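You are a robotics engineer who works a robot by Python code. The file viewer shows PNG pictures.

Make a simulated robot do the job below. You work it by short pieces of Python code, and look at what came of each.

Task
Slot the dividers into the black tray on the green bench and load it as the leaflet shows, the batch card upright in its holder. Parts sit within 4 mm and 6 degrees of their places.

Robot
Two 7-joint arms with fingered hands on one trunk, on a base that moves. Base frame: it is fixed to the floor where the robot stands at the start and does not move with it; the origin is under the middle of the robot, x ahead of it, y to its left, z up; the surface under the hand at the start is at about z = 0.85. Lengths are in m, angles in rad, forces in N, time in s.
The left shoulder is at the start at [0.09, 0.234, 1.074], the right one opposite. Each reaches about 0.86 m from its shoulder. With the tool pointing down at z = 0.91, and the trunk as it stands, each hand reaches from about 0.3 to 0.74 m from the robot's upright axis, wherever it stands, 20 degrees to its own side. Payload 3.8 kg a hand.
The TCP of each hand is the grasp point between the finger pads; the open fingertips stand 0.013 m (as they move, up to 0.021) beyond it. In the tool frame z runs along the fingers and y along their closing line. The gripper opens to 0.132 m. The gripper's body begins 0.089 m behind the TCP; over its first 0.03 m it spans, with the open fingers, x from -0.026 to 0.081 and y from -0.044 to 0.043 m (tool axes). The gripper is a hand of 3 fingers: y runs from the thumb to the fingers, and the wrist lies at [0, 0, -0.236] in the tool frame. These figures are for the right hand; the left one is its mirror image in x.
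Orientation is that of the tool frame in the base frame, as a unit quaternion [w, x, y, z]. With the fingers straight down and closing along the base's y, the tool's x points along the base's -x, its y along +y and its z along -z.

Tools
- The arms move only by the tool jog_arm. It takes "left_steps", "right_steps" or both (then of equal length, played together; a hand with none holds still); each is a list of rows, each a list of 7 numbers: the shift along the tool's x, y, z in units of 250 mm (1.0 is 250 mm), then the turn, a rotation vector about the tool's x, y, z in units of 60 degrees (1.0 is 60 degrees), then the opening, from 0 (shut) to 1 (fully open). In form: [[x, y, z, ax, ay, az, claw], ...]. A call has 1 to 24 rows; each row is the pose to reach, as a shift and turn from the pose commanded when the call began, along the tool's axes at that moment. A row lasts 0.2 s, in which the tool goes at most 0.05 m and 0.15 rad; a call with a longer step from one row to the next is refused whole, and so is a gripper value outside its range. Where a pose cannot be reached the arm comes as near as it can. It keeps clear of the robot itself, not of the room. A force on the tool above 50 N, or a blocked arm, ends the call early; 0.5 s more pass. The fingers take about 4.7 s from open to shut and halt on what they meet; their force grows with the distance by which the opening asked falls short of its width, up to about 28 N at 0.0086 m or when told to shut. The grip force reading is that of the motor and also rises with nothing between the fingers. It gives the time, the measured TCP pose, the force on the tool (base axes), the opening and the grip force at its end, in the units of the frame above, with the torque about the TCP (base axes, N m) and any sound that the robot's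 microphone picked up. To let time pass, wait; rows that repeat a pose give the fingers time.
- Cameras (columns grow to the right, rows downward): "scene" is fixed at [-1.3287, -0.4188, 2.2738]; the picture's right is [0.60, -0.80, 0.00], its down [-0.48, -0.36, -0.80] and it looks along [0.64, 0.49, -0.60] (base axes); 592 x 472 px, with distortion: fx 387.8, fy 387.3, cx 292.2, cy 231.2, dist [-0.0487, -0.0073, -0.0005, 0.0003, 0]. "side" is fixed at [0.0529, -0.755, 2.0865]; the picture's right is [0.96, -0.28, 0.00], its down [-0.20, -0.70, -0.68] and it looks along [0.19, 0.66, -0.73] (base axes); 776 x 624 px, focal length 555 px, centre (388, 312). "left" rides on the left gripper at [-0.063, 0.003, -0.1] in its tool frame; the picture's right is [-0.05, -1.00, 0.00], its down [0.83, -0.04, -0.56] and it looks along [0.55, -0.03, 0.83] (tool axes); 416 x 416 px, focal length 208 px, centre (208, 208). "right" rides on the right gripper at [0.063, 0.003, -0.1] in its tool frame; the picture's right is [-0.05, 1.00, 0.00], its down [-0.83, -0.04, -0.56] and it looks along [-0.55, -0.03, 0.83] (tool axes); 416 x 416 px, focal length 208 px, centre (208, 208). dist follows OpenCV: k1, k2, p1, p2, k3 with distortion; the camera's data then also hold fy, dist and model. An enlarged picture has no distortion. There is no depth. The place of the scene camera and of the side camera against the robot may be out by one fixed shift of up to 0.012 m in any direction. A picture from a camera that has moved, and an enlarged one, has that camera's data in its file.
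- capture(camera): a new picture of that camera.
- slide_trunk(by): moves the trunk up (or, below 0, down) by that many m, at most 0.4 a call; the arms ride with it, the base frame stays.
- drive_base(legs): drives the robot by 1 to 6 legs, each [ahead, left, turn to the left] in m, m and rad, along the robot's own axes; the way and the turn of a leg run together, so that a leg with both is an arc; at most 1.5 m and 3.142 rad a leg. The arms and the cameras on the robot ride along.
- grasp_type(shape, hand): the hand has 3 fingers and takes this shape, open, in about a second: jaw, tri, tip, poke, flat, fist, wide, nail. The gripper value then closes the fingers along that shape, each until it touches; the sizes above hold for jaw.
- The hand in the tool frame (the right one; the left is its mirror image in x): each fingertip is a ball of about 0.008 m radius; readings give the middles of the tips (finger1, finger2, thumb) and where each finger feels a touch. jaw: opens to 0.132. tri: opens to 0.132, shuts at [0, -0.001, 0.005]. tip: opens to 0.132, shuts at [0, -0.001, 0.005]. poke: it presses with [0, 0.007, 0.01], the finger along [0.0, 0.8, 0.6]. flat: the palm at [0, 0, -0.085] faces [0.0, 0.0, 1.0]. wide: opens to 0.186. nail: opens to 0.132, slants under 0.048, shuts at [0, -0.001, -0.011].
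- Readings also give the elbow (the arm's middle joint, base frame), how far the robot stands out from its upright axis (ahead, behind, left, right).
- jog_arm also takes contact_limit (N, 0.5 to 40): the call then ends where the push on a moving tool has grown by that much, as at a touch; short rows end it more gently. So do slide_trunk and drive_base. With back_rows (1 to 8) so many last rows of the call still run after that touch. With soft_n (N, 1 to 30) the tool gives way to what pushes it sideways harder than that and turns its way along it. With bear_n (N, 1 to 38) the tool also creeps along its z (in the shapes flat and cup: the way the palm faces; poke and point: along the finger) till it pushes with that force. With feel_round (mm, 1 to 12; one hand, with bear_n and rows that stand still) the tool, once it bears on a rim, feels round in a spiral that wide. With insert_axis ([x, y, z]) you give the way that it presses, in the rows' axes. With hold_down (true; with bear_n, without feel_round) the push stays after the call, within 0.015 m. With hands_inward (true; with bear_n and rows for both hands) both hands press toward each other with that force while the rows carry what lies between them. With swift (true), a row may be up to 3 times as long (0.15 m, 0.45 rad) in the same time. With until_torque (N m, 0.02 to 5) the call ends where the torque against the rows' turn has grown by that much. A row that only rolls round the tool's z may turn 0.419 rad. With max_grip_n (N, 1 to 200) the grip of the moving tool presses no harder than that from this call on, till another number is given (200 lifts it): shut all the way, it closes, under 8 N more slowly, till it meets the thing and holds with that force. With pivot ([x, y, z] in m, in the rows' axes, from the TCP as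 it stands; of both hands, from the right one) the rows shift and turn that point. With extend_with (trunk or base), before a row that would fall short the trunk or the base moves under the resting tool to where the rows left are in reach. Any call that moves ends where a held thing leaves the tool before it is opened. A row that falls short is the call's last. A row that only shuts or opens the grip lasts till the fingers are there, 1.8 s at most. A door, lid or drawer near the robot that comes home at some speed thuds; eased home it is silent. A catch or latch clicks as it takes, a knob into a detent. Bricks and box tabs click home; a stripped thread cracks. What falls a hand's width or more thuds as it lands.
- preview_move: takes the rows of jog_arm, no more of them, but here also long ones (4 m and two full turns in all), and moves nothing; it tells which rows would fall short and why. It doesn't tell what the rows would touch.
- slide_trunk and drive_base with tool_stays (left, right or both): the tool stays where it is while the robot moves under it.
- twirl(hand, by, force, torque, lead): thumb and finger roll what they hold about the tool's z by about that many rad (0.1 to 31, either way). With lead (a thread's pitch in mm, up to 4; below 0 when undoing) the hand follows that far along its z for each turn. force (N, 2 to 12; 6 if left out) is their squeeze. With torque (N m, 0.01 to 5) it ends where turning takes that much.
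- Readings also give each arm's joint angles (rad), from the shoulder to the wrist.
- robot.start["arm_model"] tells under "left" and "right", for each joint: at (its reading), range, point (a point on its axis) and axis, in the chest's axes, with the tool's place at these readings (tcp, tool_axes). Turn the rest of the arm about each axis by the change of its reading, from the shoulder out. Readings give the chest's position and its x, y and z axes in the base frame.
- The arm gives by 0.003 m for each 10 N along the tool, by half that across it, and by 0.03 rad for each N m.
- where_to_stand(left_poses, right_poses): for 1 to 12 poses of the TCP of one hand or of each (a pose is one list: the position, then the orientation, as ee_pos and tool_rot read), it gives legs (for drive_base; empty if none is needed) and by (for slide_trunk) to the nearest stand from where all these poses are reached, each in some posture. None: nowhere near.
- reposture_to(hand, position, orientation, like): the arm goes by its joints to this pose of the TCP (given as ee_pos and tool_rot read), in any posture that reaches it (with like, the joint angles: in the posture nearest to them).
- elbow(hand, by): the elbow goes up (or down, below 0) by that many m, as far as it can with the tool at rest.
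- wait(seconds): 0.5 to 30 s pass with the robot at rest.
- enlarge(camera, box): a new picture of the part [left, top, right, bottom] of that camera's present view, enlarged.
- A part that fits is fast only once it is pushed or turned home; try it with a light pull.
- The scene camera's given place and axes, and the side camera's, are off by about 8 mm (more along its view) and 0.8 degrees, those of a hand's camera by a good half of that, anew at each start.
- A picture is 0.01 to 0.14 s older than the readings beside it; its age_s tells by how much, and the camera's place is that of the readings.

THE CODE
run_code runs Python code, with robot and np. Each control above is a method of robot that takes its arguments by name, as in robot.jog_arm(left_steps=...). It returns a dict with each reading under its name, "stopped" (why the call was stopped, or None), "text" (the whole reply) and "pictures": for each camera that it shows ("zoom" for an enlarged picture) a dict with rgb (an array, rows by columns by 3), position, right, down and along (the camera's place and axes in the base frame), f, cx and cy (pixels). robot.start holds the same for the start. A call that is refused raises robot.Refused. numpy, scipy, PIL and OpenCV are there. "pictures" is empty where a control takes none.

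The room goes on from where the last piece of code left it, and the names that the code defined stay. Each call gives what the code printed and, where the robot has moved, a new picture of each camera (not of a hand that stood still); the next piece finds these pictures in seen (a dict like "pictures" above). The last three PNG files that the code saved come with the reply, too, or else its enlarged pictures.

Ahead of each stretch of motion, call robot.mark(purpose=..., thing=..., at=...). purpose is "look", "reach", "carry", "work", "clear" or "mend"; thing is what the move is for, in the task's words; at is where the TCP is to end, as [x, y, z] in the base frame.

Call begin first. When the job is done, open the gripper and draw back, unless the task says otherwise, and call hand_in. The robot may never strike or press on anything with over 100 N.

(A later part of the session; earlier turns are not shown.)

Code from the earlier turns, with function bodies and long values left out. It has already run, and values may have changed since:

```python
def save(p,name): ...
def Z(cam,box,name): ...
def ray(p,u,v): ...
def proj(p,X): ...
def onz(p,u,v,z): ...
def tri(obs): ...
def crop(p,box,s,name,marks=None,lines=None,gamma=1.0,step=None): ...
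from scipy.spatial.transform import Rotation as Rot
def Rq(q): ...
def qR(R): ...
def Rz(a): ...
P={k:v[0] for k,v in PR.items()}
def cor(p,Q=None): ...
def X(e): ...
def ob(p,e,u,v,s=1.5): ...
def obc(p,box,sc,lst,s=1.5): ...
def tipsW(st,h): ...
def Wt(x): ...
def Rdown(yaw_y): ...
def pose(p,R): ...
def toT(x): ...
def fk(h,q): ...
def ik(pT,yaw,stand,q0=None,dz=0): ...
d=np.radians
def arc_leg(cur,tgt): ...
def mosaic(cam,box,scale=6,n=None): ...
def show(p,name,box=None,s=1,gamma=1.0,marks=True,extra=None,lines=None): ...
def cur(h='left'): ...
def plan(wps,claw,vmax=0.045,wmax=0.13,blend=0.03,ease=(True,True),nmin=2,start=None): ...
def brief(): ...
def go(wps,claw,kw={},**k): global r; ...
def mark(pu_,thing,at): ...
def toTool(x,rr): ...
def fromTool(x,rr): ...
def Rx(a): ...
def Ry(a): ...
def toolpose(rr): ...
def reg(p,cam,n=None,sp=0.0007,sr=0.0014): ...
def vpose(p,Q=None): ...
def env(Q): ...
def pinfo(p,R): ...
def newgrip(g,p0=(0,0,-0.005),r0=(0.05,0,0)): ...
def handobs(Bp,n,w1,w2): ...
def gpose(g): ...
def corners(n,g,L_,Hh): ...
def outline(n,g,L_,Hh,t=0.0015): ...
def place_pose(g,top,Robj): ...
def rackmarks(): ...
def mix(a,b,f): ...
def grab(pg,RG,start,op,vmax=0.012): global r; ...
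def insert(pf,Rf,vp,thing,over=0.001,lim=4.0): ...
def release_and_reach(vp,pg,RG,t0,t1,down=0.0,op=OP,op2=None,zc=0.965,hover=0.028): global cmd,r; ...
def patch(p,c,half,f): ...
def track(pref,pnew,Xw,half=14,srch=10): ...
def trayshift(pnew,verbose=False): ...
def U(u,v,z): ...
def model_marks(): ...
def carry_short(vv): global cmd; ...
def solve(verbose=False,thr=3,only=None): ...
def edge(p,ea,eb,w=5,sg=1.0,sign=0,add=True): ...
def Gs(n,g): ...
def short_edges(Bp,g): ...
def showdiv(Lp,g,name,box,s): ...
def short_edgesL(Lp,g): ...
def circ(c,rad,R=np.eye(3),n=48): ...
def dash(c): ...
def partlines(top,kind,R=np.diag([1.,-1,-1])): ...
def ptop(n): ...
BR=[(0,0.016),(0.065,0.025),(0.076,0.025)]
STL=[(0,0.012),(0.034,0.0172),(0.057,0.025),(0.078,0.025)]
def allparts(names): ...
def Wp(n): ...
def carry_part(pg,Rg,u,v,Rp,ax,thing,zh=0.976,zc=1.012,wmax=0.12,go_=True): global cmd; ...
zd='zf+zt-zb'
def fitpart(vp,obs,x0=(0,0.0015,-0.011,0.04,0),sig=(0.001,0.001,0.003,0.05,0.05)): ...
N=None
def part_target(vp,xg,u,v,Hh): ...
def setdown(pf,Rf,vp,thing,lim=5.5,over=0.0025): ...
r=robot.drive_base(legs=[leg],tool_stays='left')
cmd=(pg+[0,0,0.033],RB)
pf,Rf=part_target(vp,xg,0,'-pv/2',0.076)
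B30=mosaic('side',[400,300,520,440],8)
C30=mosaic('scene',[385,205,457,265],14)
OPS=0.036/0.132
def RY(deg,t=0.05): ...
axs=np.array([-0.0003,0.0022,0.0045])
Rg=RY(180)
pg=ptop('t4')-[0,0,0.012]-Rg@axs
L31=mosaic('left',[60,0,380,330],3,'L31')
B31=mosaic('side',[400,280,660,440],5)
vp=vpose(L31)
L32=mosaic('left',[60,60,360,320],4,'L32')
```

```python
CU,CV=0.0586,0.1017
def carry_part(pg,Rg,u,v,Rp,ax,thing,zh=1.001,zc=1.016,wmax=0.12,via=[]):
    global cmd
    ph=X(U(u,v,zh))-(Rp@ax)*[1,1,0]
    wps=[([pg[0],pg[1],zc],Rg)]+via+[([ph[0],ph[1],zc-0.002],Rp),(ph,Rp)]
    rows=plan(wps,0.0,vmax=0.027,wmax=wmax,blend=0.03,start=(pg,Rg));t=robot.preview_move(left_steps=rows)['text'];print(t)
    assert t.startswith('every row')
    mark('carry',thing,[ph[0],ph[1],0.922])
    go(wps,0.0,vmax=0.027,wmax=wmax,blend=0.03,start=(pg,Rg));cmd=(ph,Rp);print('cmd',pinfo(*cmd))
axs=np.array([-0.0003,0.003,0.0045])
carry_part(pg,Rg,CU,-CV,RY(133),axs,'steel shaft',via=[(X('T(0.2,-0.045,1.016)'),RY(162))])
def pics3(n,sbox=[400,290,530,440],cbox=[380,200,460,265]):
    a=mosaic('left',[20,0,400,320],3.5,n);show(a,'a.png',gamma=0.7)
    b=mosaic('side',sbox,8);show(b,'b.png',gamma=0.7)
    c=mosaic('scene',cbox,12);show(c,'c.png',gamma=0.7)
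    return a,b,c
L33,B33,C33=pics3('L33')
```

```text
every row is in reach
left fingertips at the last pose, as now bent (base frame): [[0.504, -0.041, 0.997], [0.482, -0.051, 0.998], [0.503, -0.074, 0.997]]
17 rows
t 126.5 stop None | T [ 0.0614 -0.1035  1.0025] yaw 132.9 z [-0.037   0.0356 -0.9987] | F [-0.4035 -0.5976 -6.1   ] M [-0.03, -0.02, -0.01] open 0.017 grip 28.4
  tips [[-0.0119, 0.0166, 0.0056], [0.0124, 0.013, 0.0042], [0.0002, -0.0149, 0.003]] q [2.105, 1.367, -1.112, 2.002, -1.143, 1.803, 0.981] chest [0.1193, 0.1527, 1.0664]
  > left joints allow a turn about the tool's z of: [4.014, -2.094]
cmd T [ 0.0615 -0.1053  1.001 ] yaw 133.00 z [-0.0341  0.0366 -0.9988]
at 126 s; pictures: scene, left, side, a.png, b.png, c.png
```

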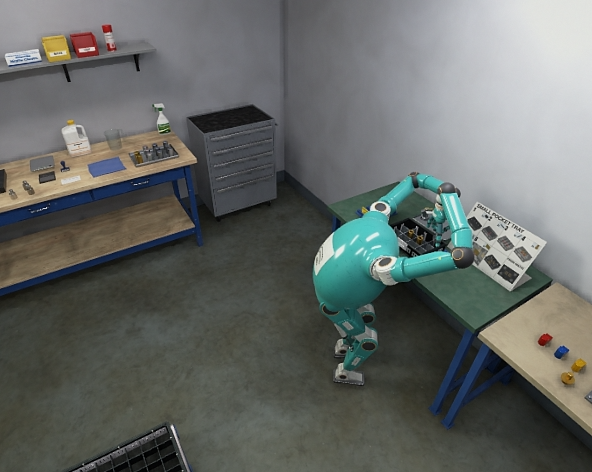

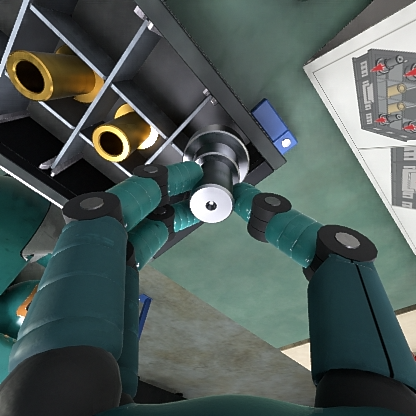

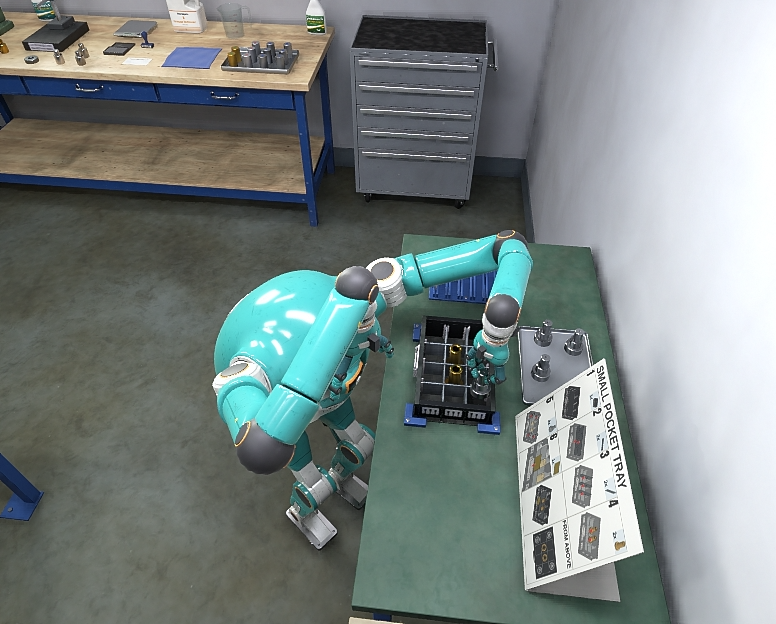

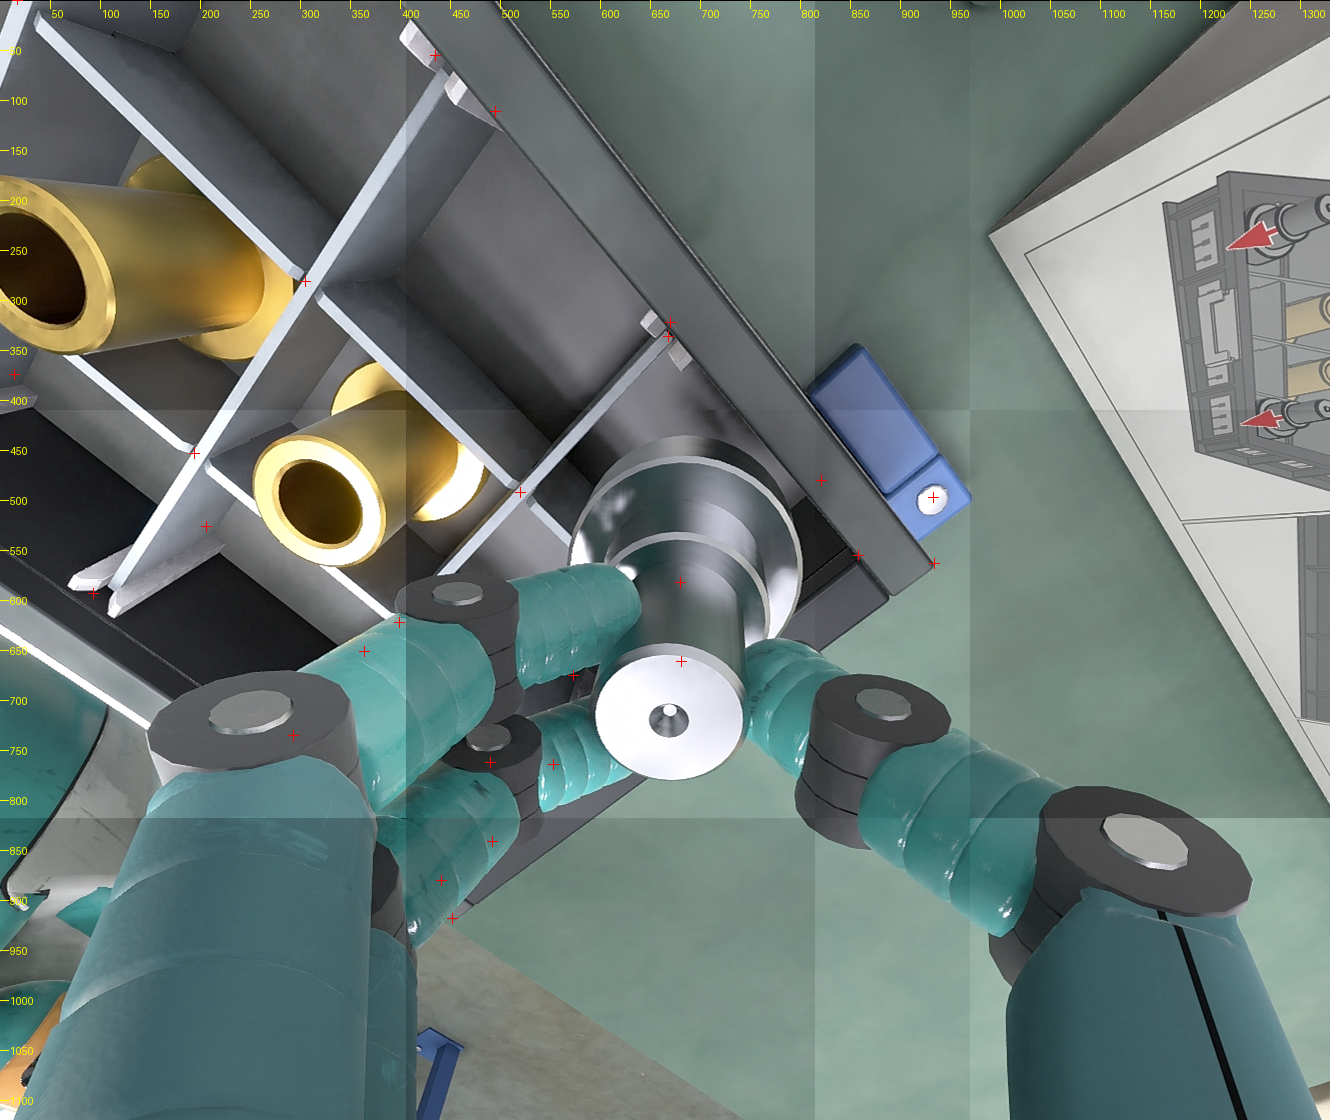

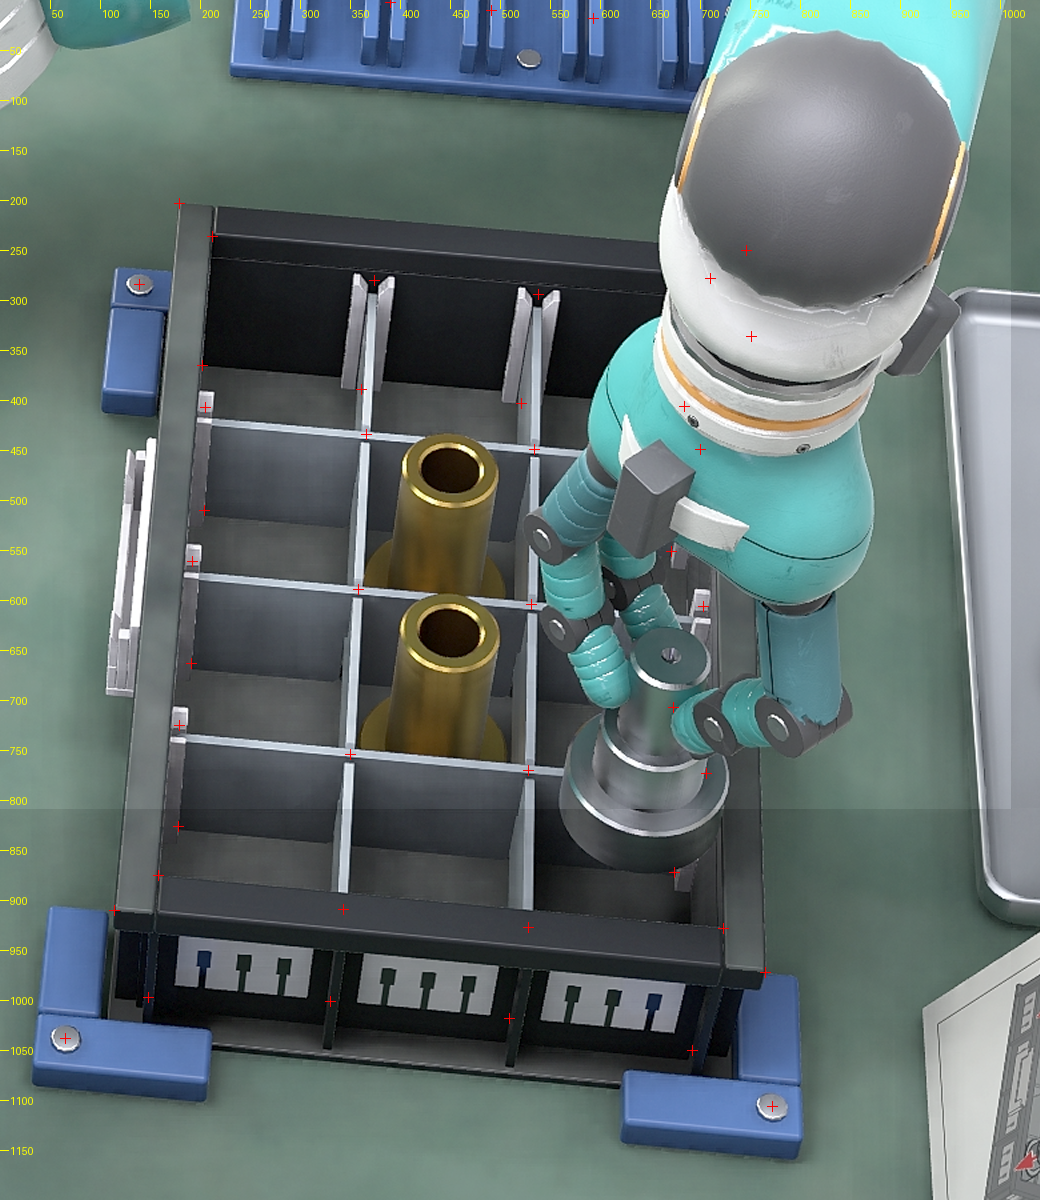

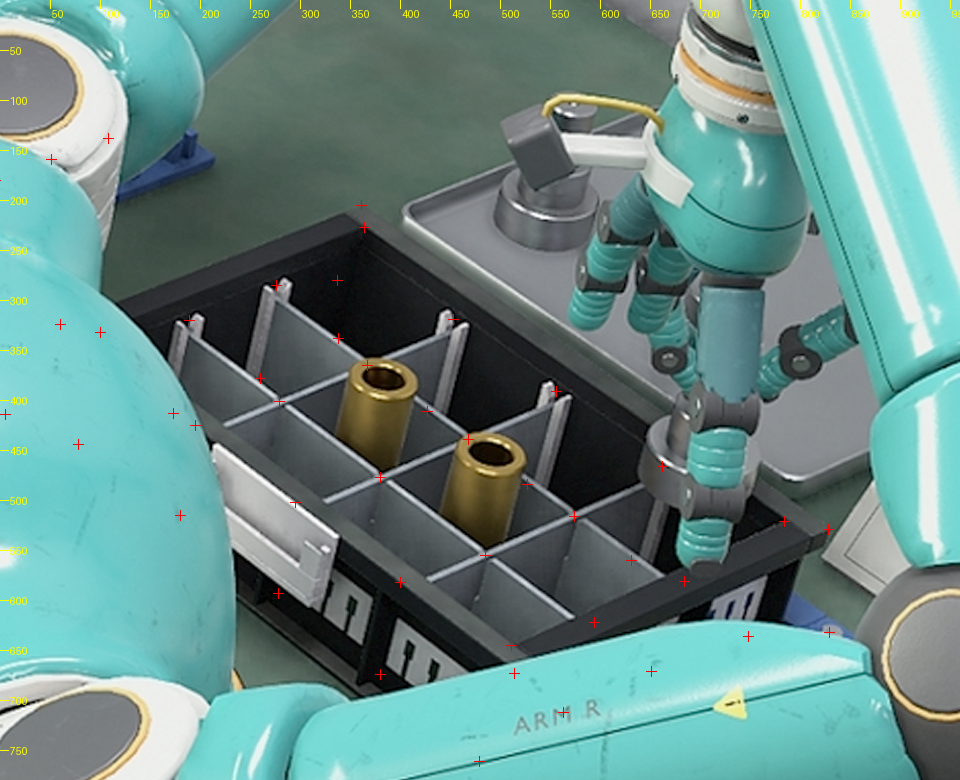

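```python
obc(L33,(0,0),1,[('T(su,-sv,zs)',932,499.5),(U('Bw','-A','zr'),933,565),(U('bi','-ai','zr'),857,557),(U('pu',0,zd),307,286),(U('-pu',0,zd),198,457),(U('pu','-pv',zd),522,494),(U('-bi+rd/2',0,'zrib'),95,597),(U('bi-rd/2','-pv','zrib'),668,340)])
ob(B33,'H("L33",w1x,w1y,w1z)',692.5,420.5)
solve(only=['L33'])
vp=vpose(L33);print(pinfo(*vp))
X0S=(0,0.003,-0.008,0.05,0.005)
xg=fitpart(vp,[(L33,0,1e-5,(669,720.5,N,N)),(L33,0.001,0.012,(590,644,749,N)),(L33,0.057,0.025,(568,455,802,N)),(L33,0.077,0.025,(N,435,N,N)),(B33,0,1e-5,(671,655,N,N)),(B33,0.057,0.025,(N,N,729,N)),(B33,0.077,0.025,(559,N,N,872)),(C33,0.077,0.025,(639,N,N,N))],x0=X0S)
pf,Rf=part_target(vp,xg,CU,-CV,0.078)
def showpart(p,vp,xg,kind,name,box,s):
    t=vp[0]+vp[1]@xg[:3];R=vp[1]@Rot.from_rotvec([xg[3],xg[4],0]).as_matrix()
    show(p,name,box=box,s=s,gamma=0.6,marks=False,lines=partlines(t,kind,R))
showpart(B33,vp,xg,STL,'a.png',(520,600,780,900),3)
```

```text
rms 0.61
T [ 0.0618 -0.1036  1.0025] yaw 132.96 z [-0.0355  0.0341 -0.9988]
res [-0.2 -0.1 -0.7  0.1  1.2 -0.6  0.5  0.4 -0.3 -0.2 -0.1  0.2  0.4  1.4 -2.2 -1.2 -0.1 -0.   0.3  0. ]
in hand [-0.0012  0.0029 -0.008   0.0653  0.0058]
top [ 0.061  -0.1009  1.0107] base [ 0.0614 -0.1023  0.9337]
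pocket [ 0.0596 -0.1028  0.9303] final T [ 0.0603 -0.1053  0.9221] yaw 132.99 z [-0.0402  0.0517 -0.9979]
at 126 s; pictures: a.png
```

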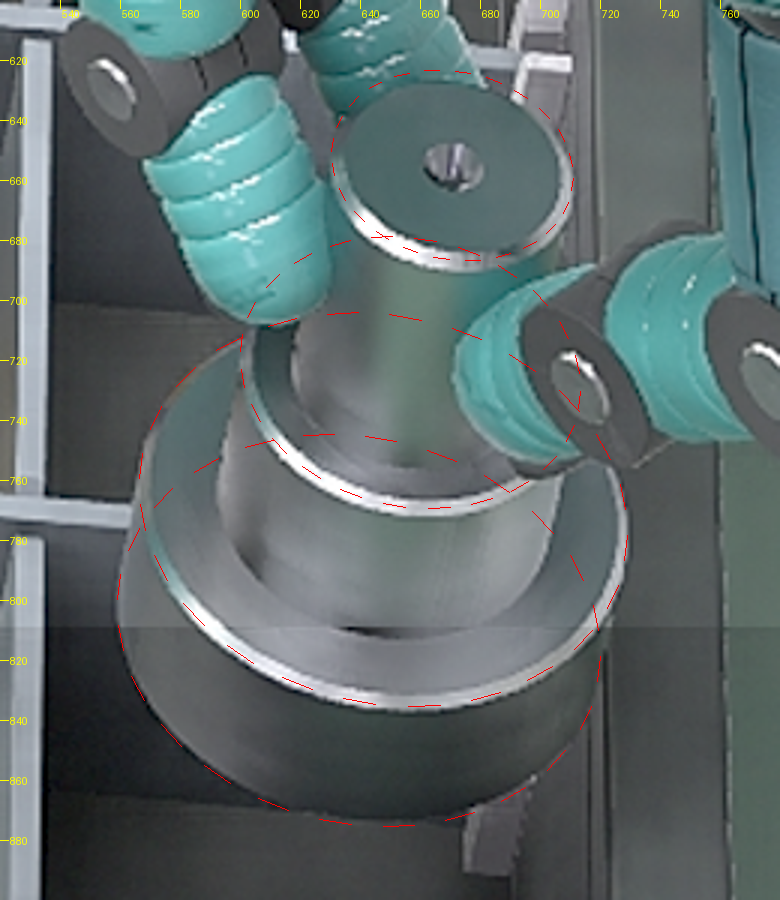

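```python
def startmix(f=0.7):
    m=mix(cmd,vp,f);return (np.array([m[0][0],m[0][1],vp[0][2]]),vp[1])
setdown(pf,Rf,startmix(),'steel shaft',lim=7,over=0.003)
def goals(): return sum([partlines(X(U(a*CU,b*CV,'zf+0.0775')),STL[:1]) for a in (-1,1) for b in (-1,1)],[])+sum([partlines(X(U(0,f'{b}*pv/2','zf+0.0755')),BR[:1]) for b in (-1,1)],[])
B34=mosaic('side',[400,300,520,440],8);show(B34,'b.png',gamma=0.7,marks=False,lines=goals())
L34=mosaic('left',[60,40,360,320],3,'L34');show(L34,'a.png',gamma=0.7,marks=False)
```

```text
20 rows
t 131.1 stop stopped in row 20 (left hand): the force on the tool changed by as much as was asked; the commanded pose now lies on the row's line, as far along as the tool got | T [ 0.0591 -0.1043  0.9211] yaw 132.93 z [-0.0395  0.0507 -0.9979] | F [ 0.6644  0.4884 -3.6   ] M [-0.04, 0.0, 0.01] open 0.0169 grip 28.0
  tips [[-0.0119, 0.0166, 0.0056], [0.0124, 0.013, 0.0042], [0.0002, -0.0149, 0.003]] q [1.97, 1.358, -1.189, 2.091, -1.281, 1.66, 0.998] chest [0.1186, 0.1532, 1.0661]
  > left joints allow a turn about the tool's z of: [4.014, -1.92]
  > stopped in row 20 (left hand): the force on the tool changed by as much as was asked; the commanded pose now lies on the row's line, as far along as the tool got
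at 131 s; pictures: scene, left, side, b.png, a.png
```

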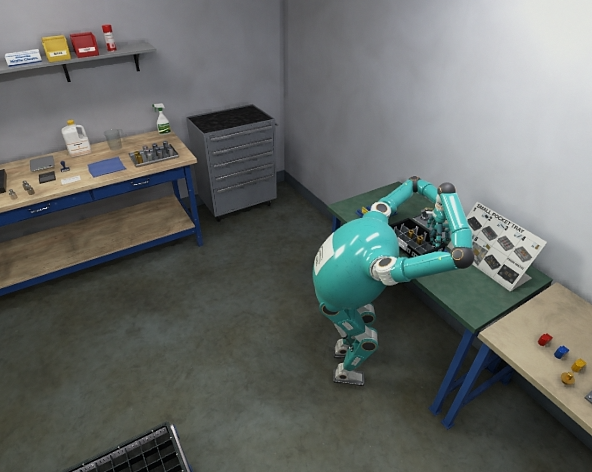

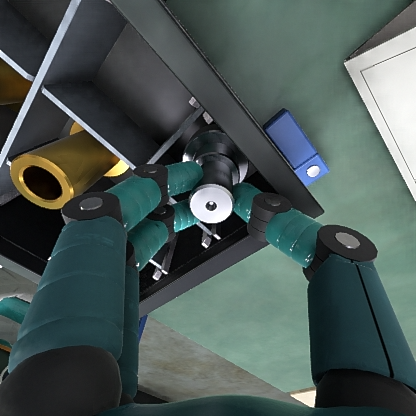

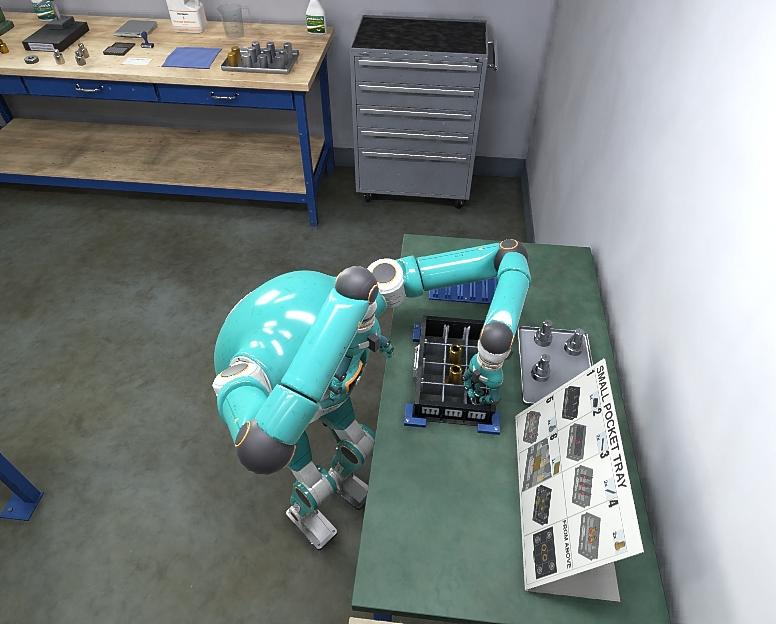

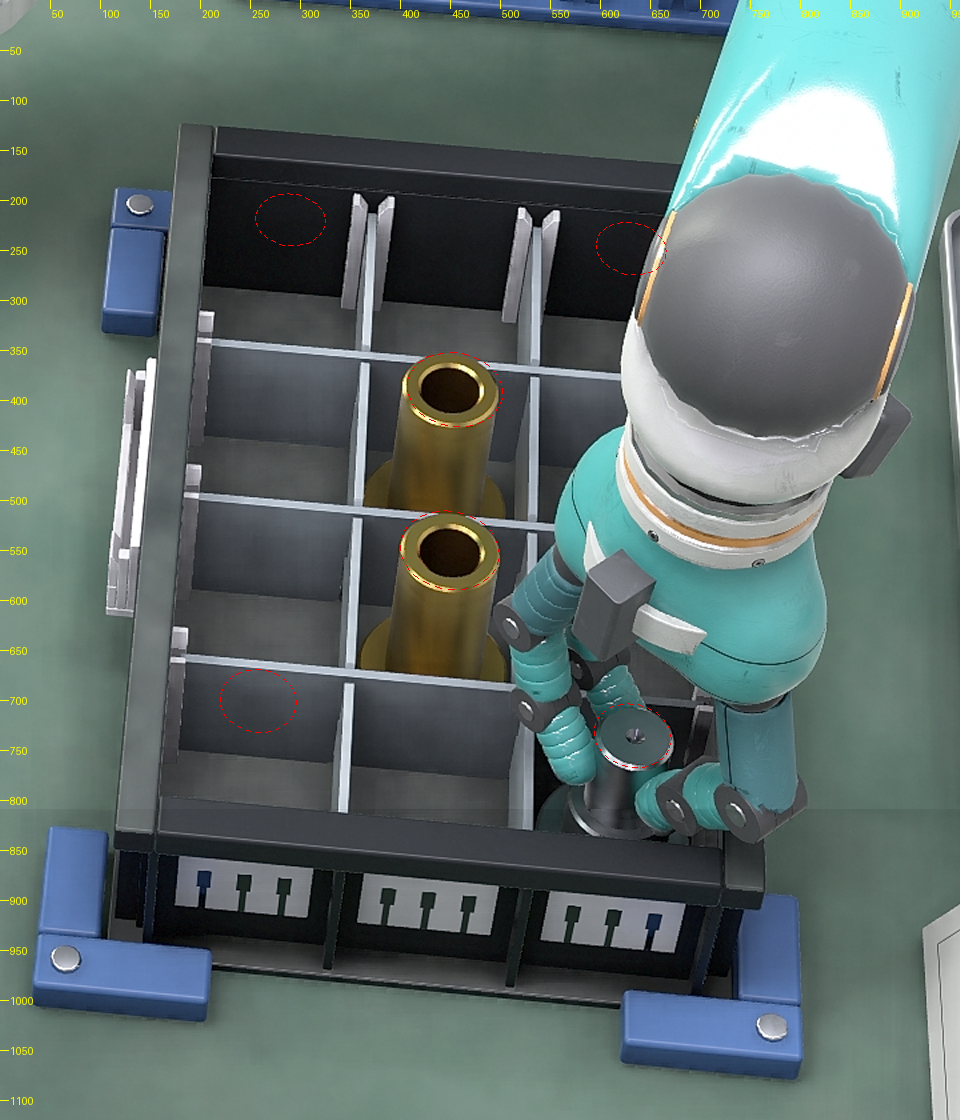

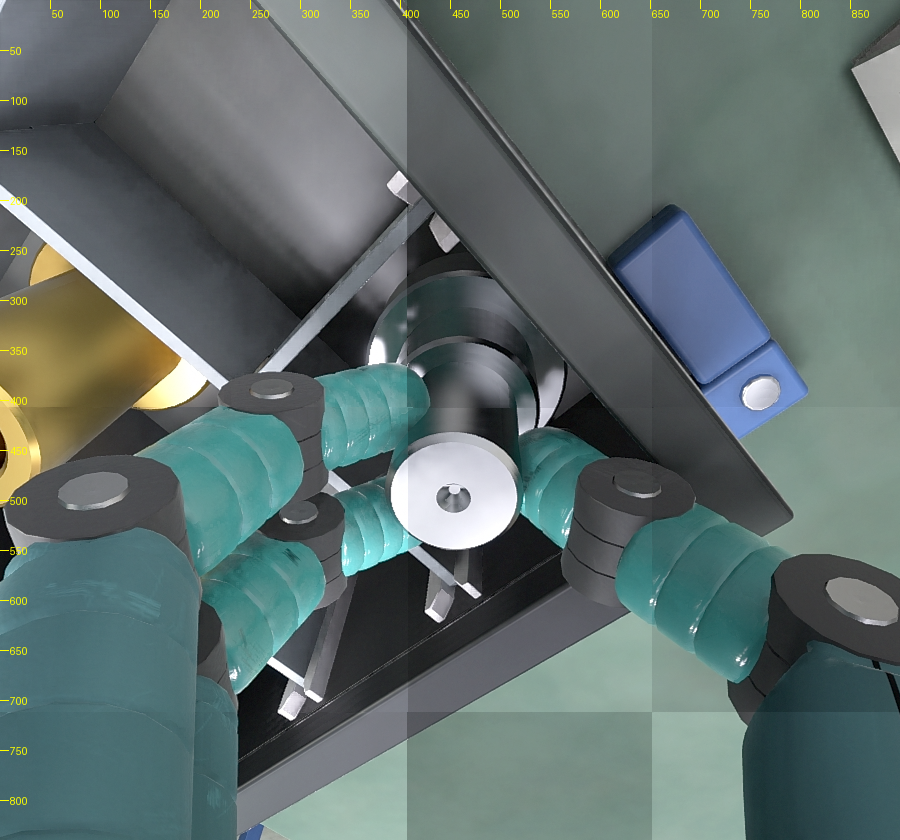

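```python
Rg=RY(180,0.06);axs=np.array([-0.0005,0.0025,0.0045]);pg=ptop('t3')-[0,0,0.012]-Rg@axs
OPR=0.028/0.132
opw=lambda i,n: OPR if i<3 else OPS
release_and_reach((pf-[0,0,0.0003],Rf),pg,Rg,'steel shaft','steel shaft',down=0.0008,op=OPR,op2=opw,zc=0.98,hover=0.031)
L35=mosaic('left',[0,0,380,330],3,'L35');show(L35,'a.png',gamma=0.7,lines=partlines(ptop('t3'),STL),extra=[ptop(n) for n in ['t3','t1','t2']]);print(pinfo(*vpose(L35)))
B35=mosaic('side',[400,260,660,440],5);show(B35,'b.png',gamma=0.7,marks=False,lines=goals())
```

```text
t 132.6 stop None | T [ 0.0585 -0.1061  0.9208] yaw 132.93 z [-0.0395  0.0507 -0.9979] | F [-1.1998  1.3455  0.9   ] M [-0.03, -0.04, 0.01] open 0.0283 grip 0.0
  tips [[-0.0117, 0.0208, 0.0046], [0.0124, 0.0214, 0.0046], [0.0003, -0.0226, 0.0033]] q [1.967, 1.36, -1.189, 2.094, -1.283, 1.658, 1.0] chest [0.1184, 0.1532, 1.0661]
  > left joints allow a turn about the tool's z of: [4.014, -1.92]
13 rows
t 135.6 stop None | T [0.3392 0.1274 0.9516] yaw 179.85 z [-0.0626 -0.0036 -0.998 ] | F [ 0.3322  0.2442 -0.2   ] M [-0.02, 0.01, 0.0] open 0.036 grip 0.1
  tips [[-0.0126, 0.0259, 0.0058], [0.0123, 0.0259, 0.0044], [-0.0002, -0.027, 0.0041]] q [1.843, 1.606, -1.206, 1.075, -1.398, 1.782, 0.546] chest [0.1184, 0.1533, 1.0664]
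  > left joints allow a turn about the tool's z of: [3.491, -2.443]
cmd T [0.3388 0.1297 0.9534] yaw 180.00 z [-0.06    0.     -0.9982]
T [0.3381 0.1272 0.9516] yaw 179.88 z [-0.0609 -0.0021 -0.9981]
at 136 s; pictures: scene, left, side, a.png, b.png
```

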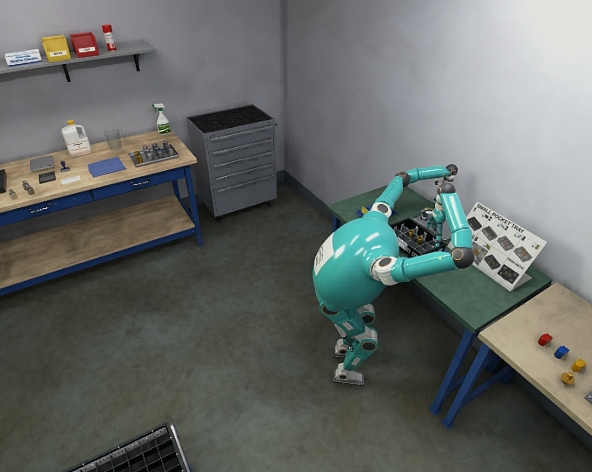

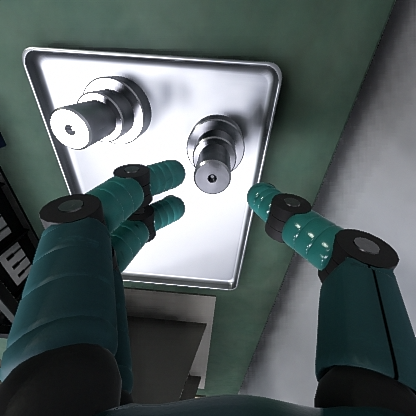

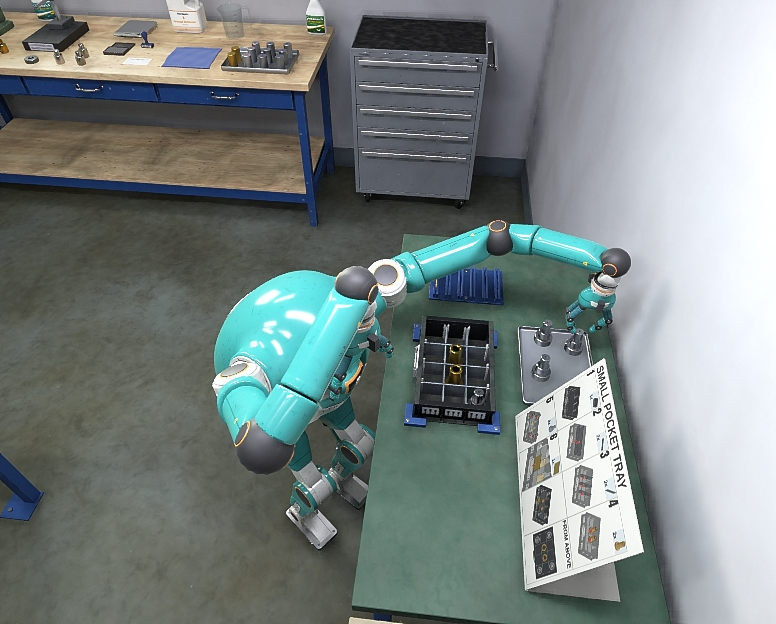

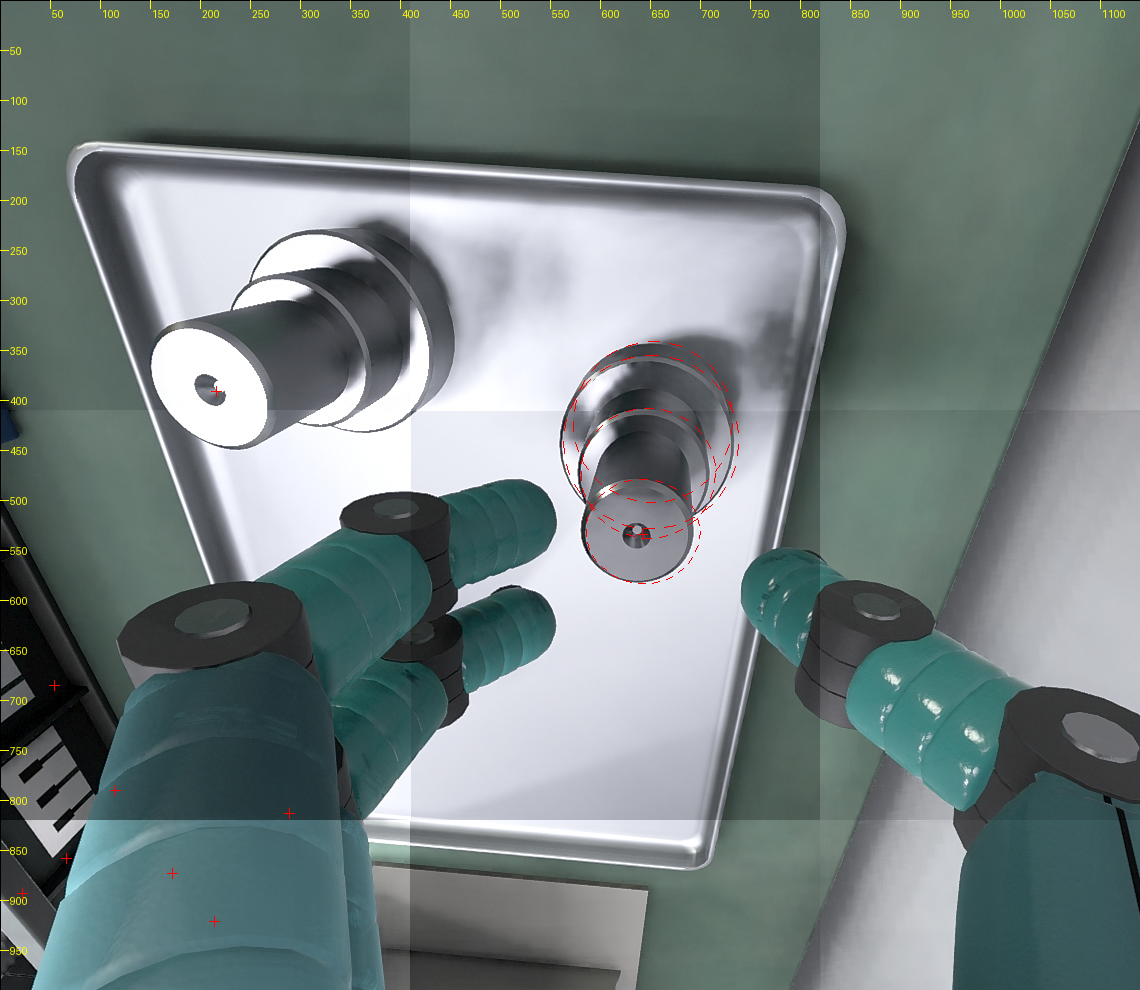

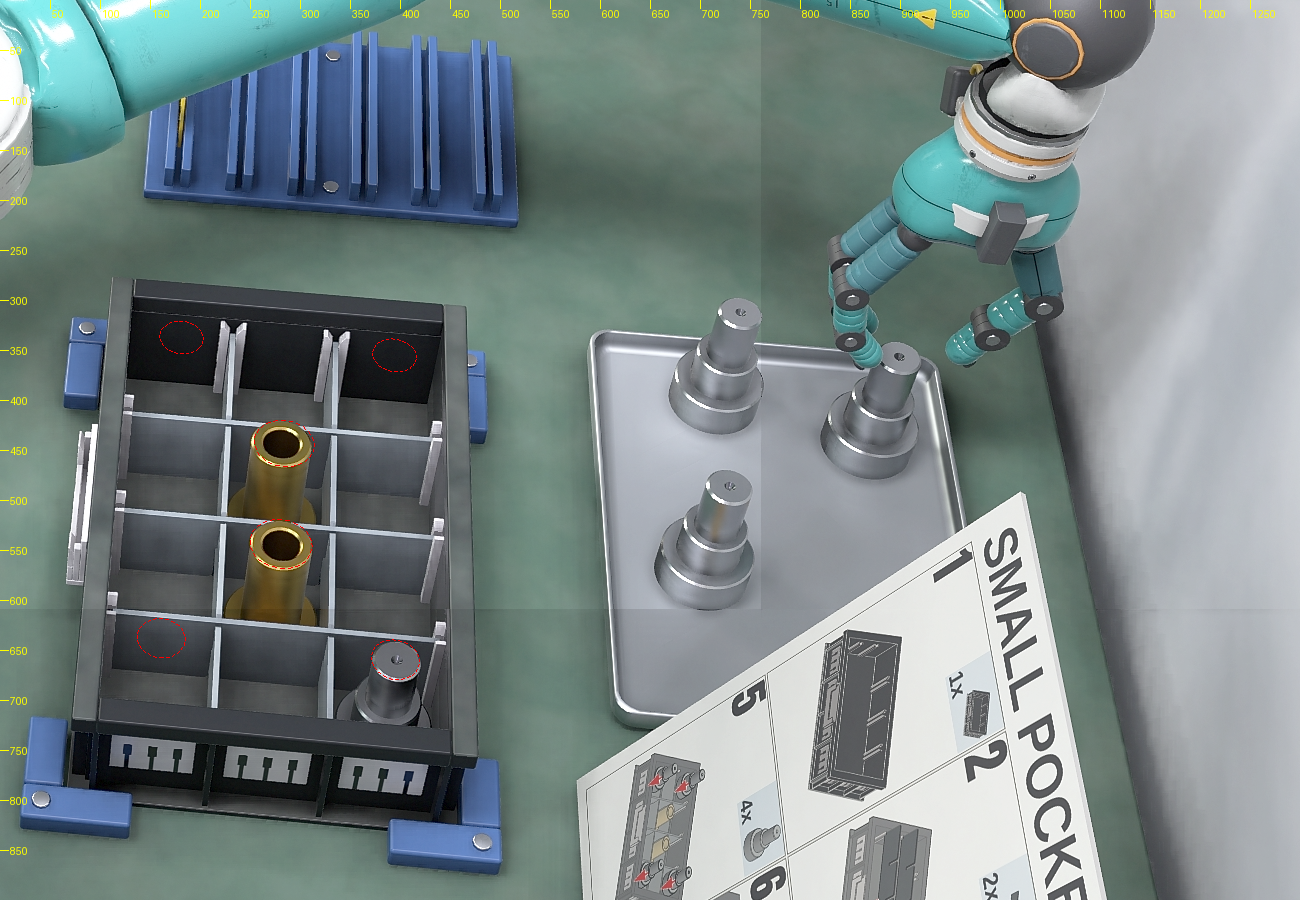

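```python
ob(L35,Wp('t3'),636.5,535.5,1);ob(L35,Wp('t2'),210,390,2);handobs(B35,'L35',(1032,177),(972,154))
solve(only=['L35'])
vp=vpose(L35);print('vision',pinfo(*vp));print('aim',pinfo(pg,Rg))
mark('reach','steel shaft',pg)
grab(pg,Rg,mix(cmd,vp,0.6),OPS,vmax=0.015)
assert r['left_finger_force']>15 and r['stopped'] is None and np.linalg.norm(r['left_contact_force'])<6 and 0.013<r['left_opening']<0.023
carry_part(pg,Rg,CU,CV,RY(227,0.06),axs,'steel shaft',zh=0.999)
L36,B36,C36=pics3('L36',sbox=[400,250,530,400],cbox=[380,185,460,250])
```

```text
rms 0.43
vision T [0.3394 0.1275 0.9515] yaw 179.92 z [-0.0607 -0.0021 -0.9982]
aim T [0.3388 0.1297 0.9224] yaw 180.00 z [-0.06    0.     -0.9982]
t 138.1 stop None | T [0.3373 0.1272 0.9221] yaw 179.85 z [-0.0588 -0.0014 -0.9983] | F [ 0.2487 -0.8707  0.3   ] M [0.04, -0.03, -0.01] open 0.0165 grip 19.8
  tips [[-0.0116, 0.0172, 0.0051], [0.0125, 0.0131, 0.005], [-0.0007, -0.0157, 0.0031]] q [1.773, 1.621, -1.213, 1.122, -1.372, 1.705, 0.559] chest [0.1187, 0.1531, 1.0664]
  > left joints allow a turn about the tool's z of: [3.491, -2.443]
every row is in reach
left fingertips at the last pose, as now bent (base frame): [[0.557, 0.136, 0.995], [0.57, 0.116, 0.995], [0.592, 0.139, 0.996]]
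16 rows
t 141.8 stop None | T [0.0592 0.1053 0.9998] yaw 226.88 z [-0.0401 -0.0414 -0.9983] | F [ 0.0546  0.1304 -5.8   ] M [-0.04, 0.03, 0.03] open 0.0153 grip 28.1
  tips [[-0.0116, 0.0172, 0.0051], [0.0119, 0.012, 0.0057], [0.0, -0.0138, 0.0029]] q [1.977, 2.197, -1.084, 2.281, -0.984, 1.702, 2.065] chest [0.1198, 0.1525, 1.0646]
  > left joints allow a turn about the tool's z of: [5.061, -0.873]
cmd T [0.0618 0.1023 0.999 ] yaw 227.00 z [-0.0409 -0.0439 -0.9982]
at 142 s; pictures: scene, left, side, a.png, b.png, c.png
```

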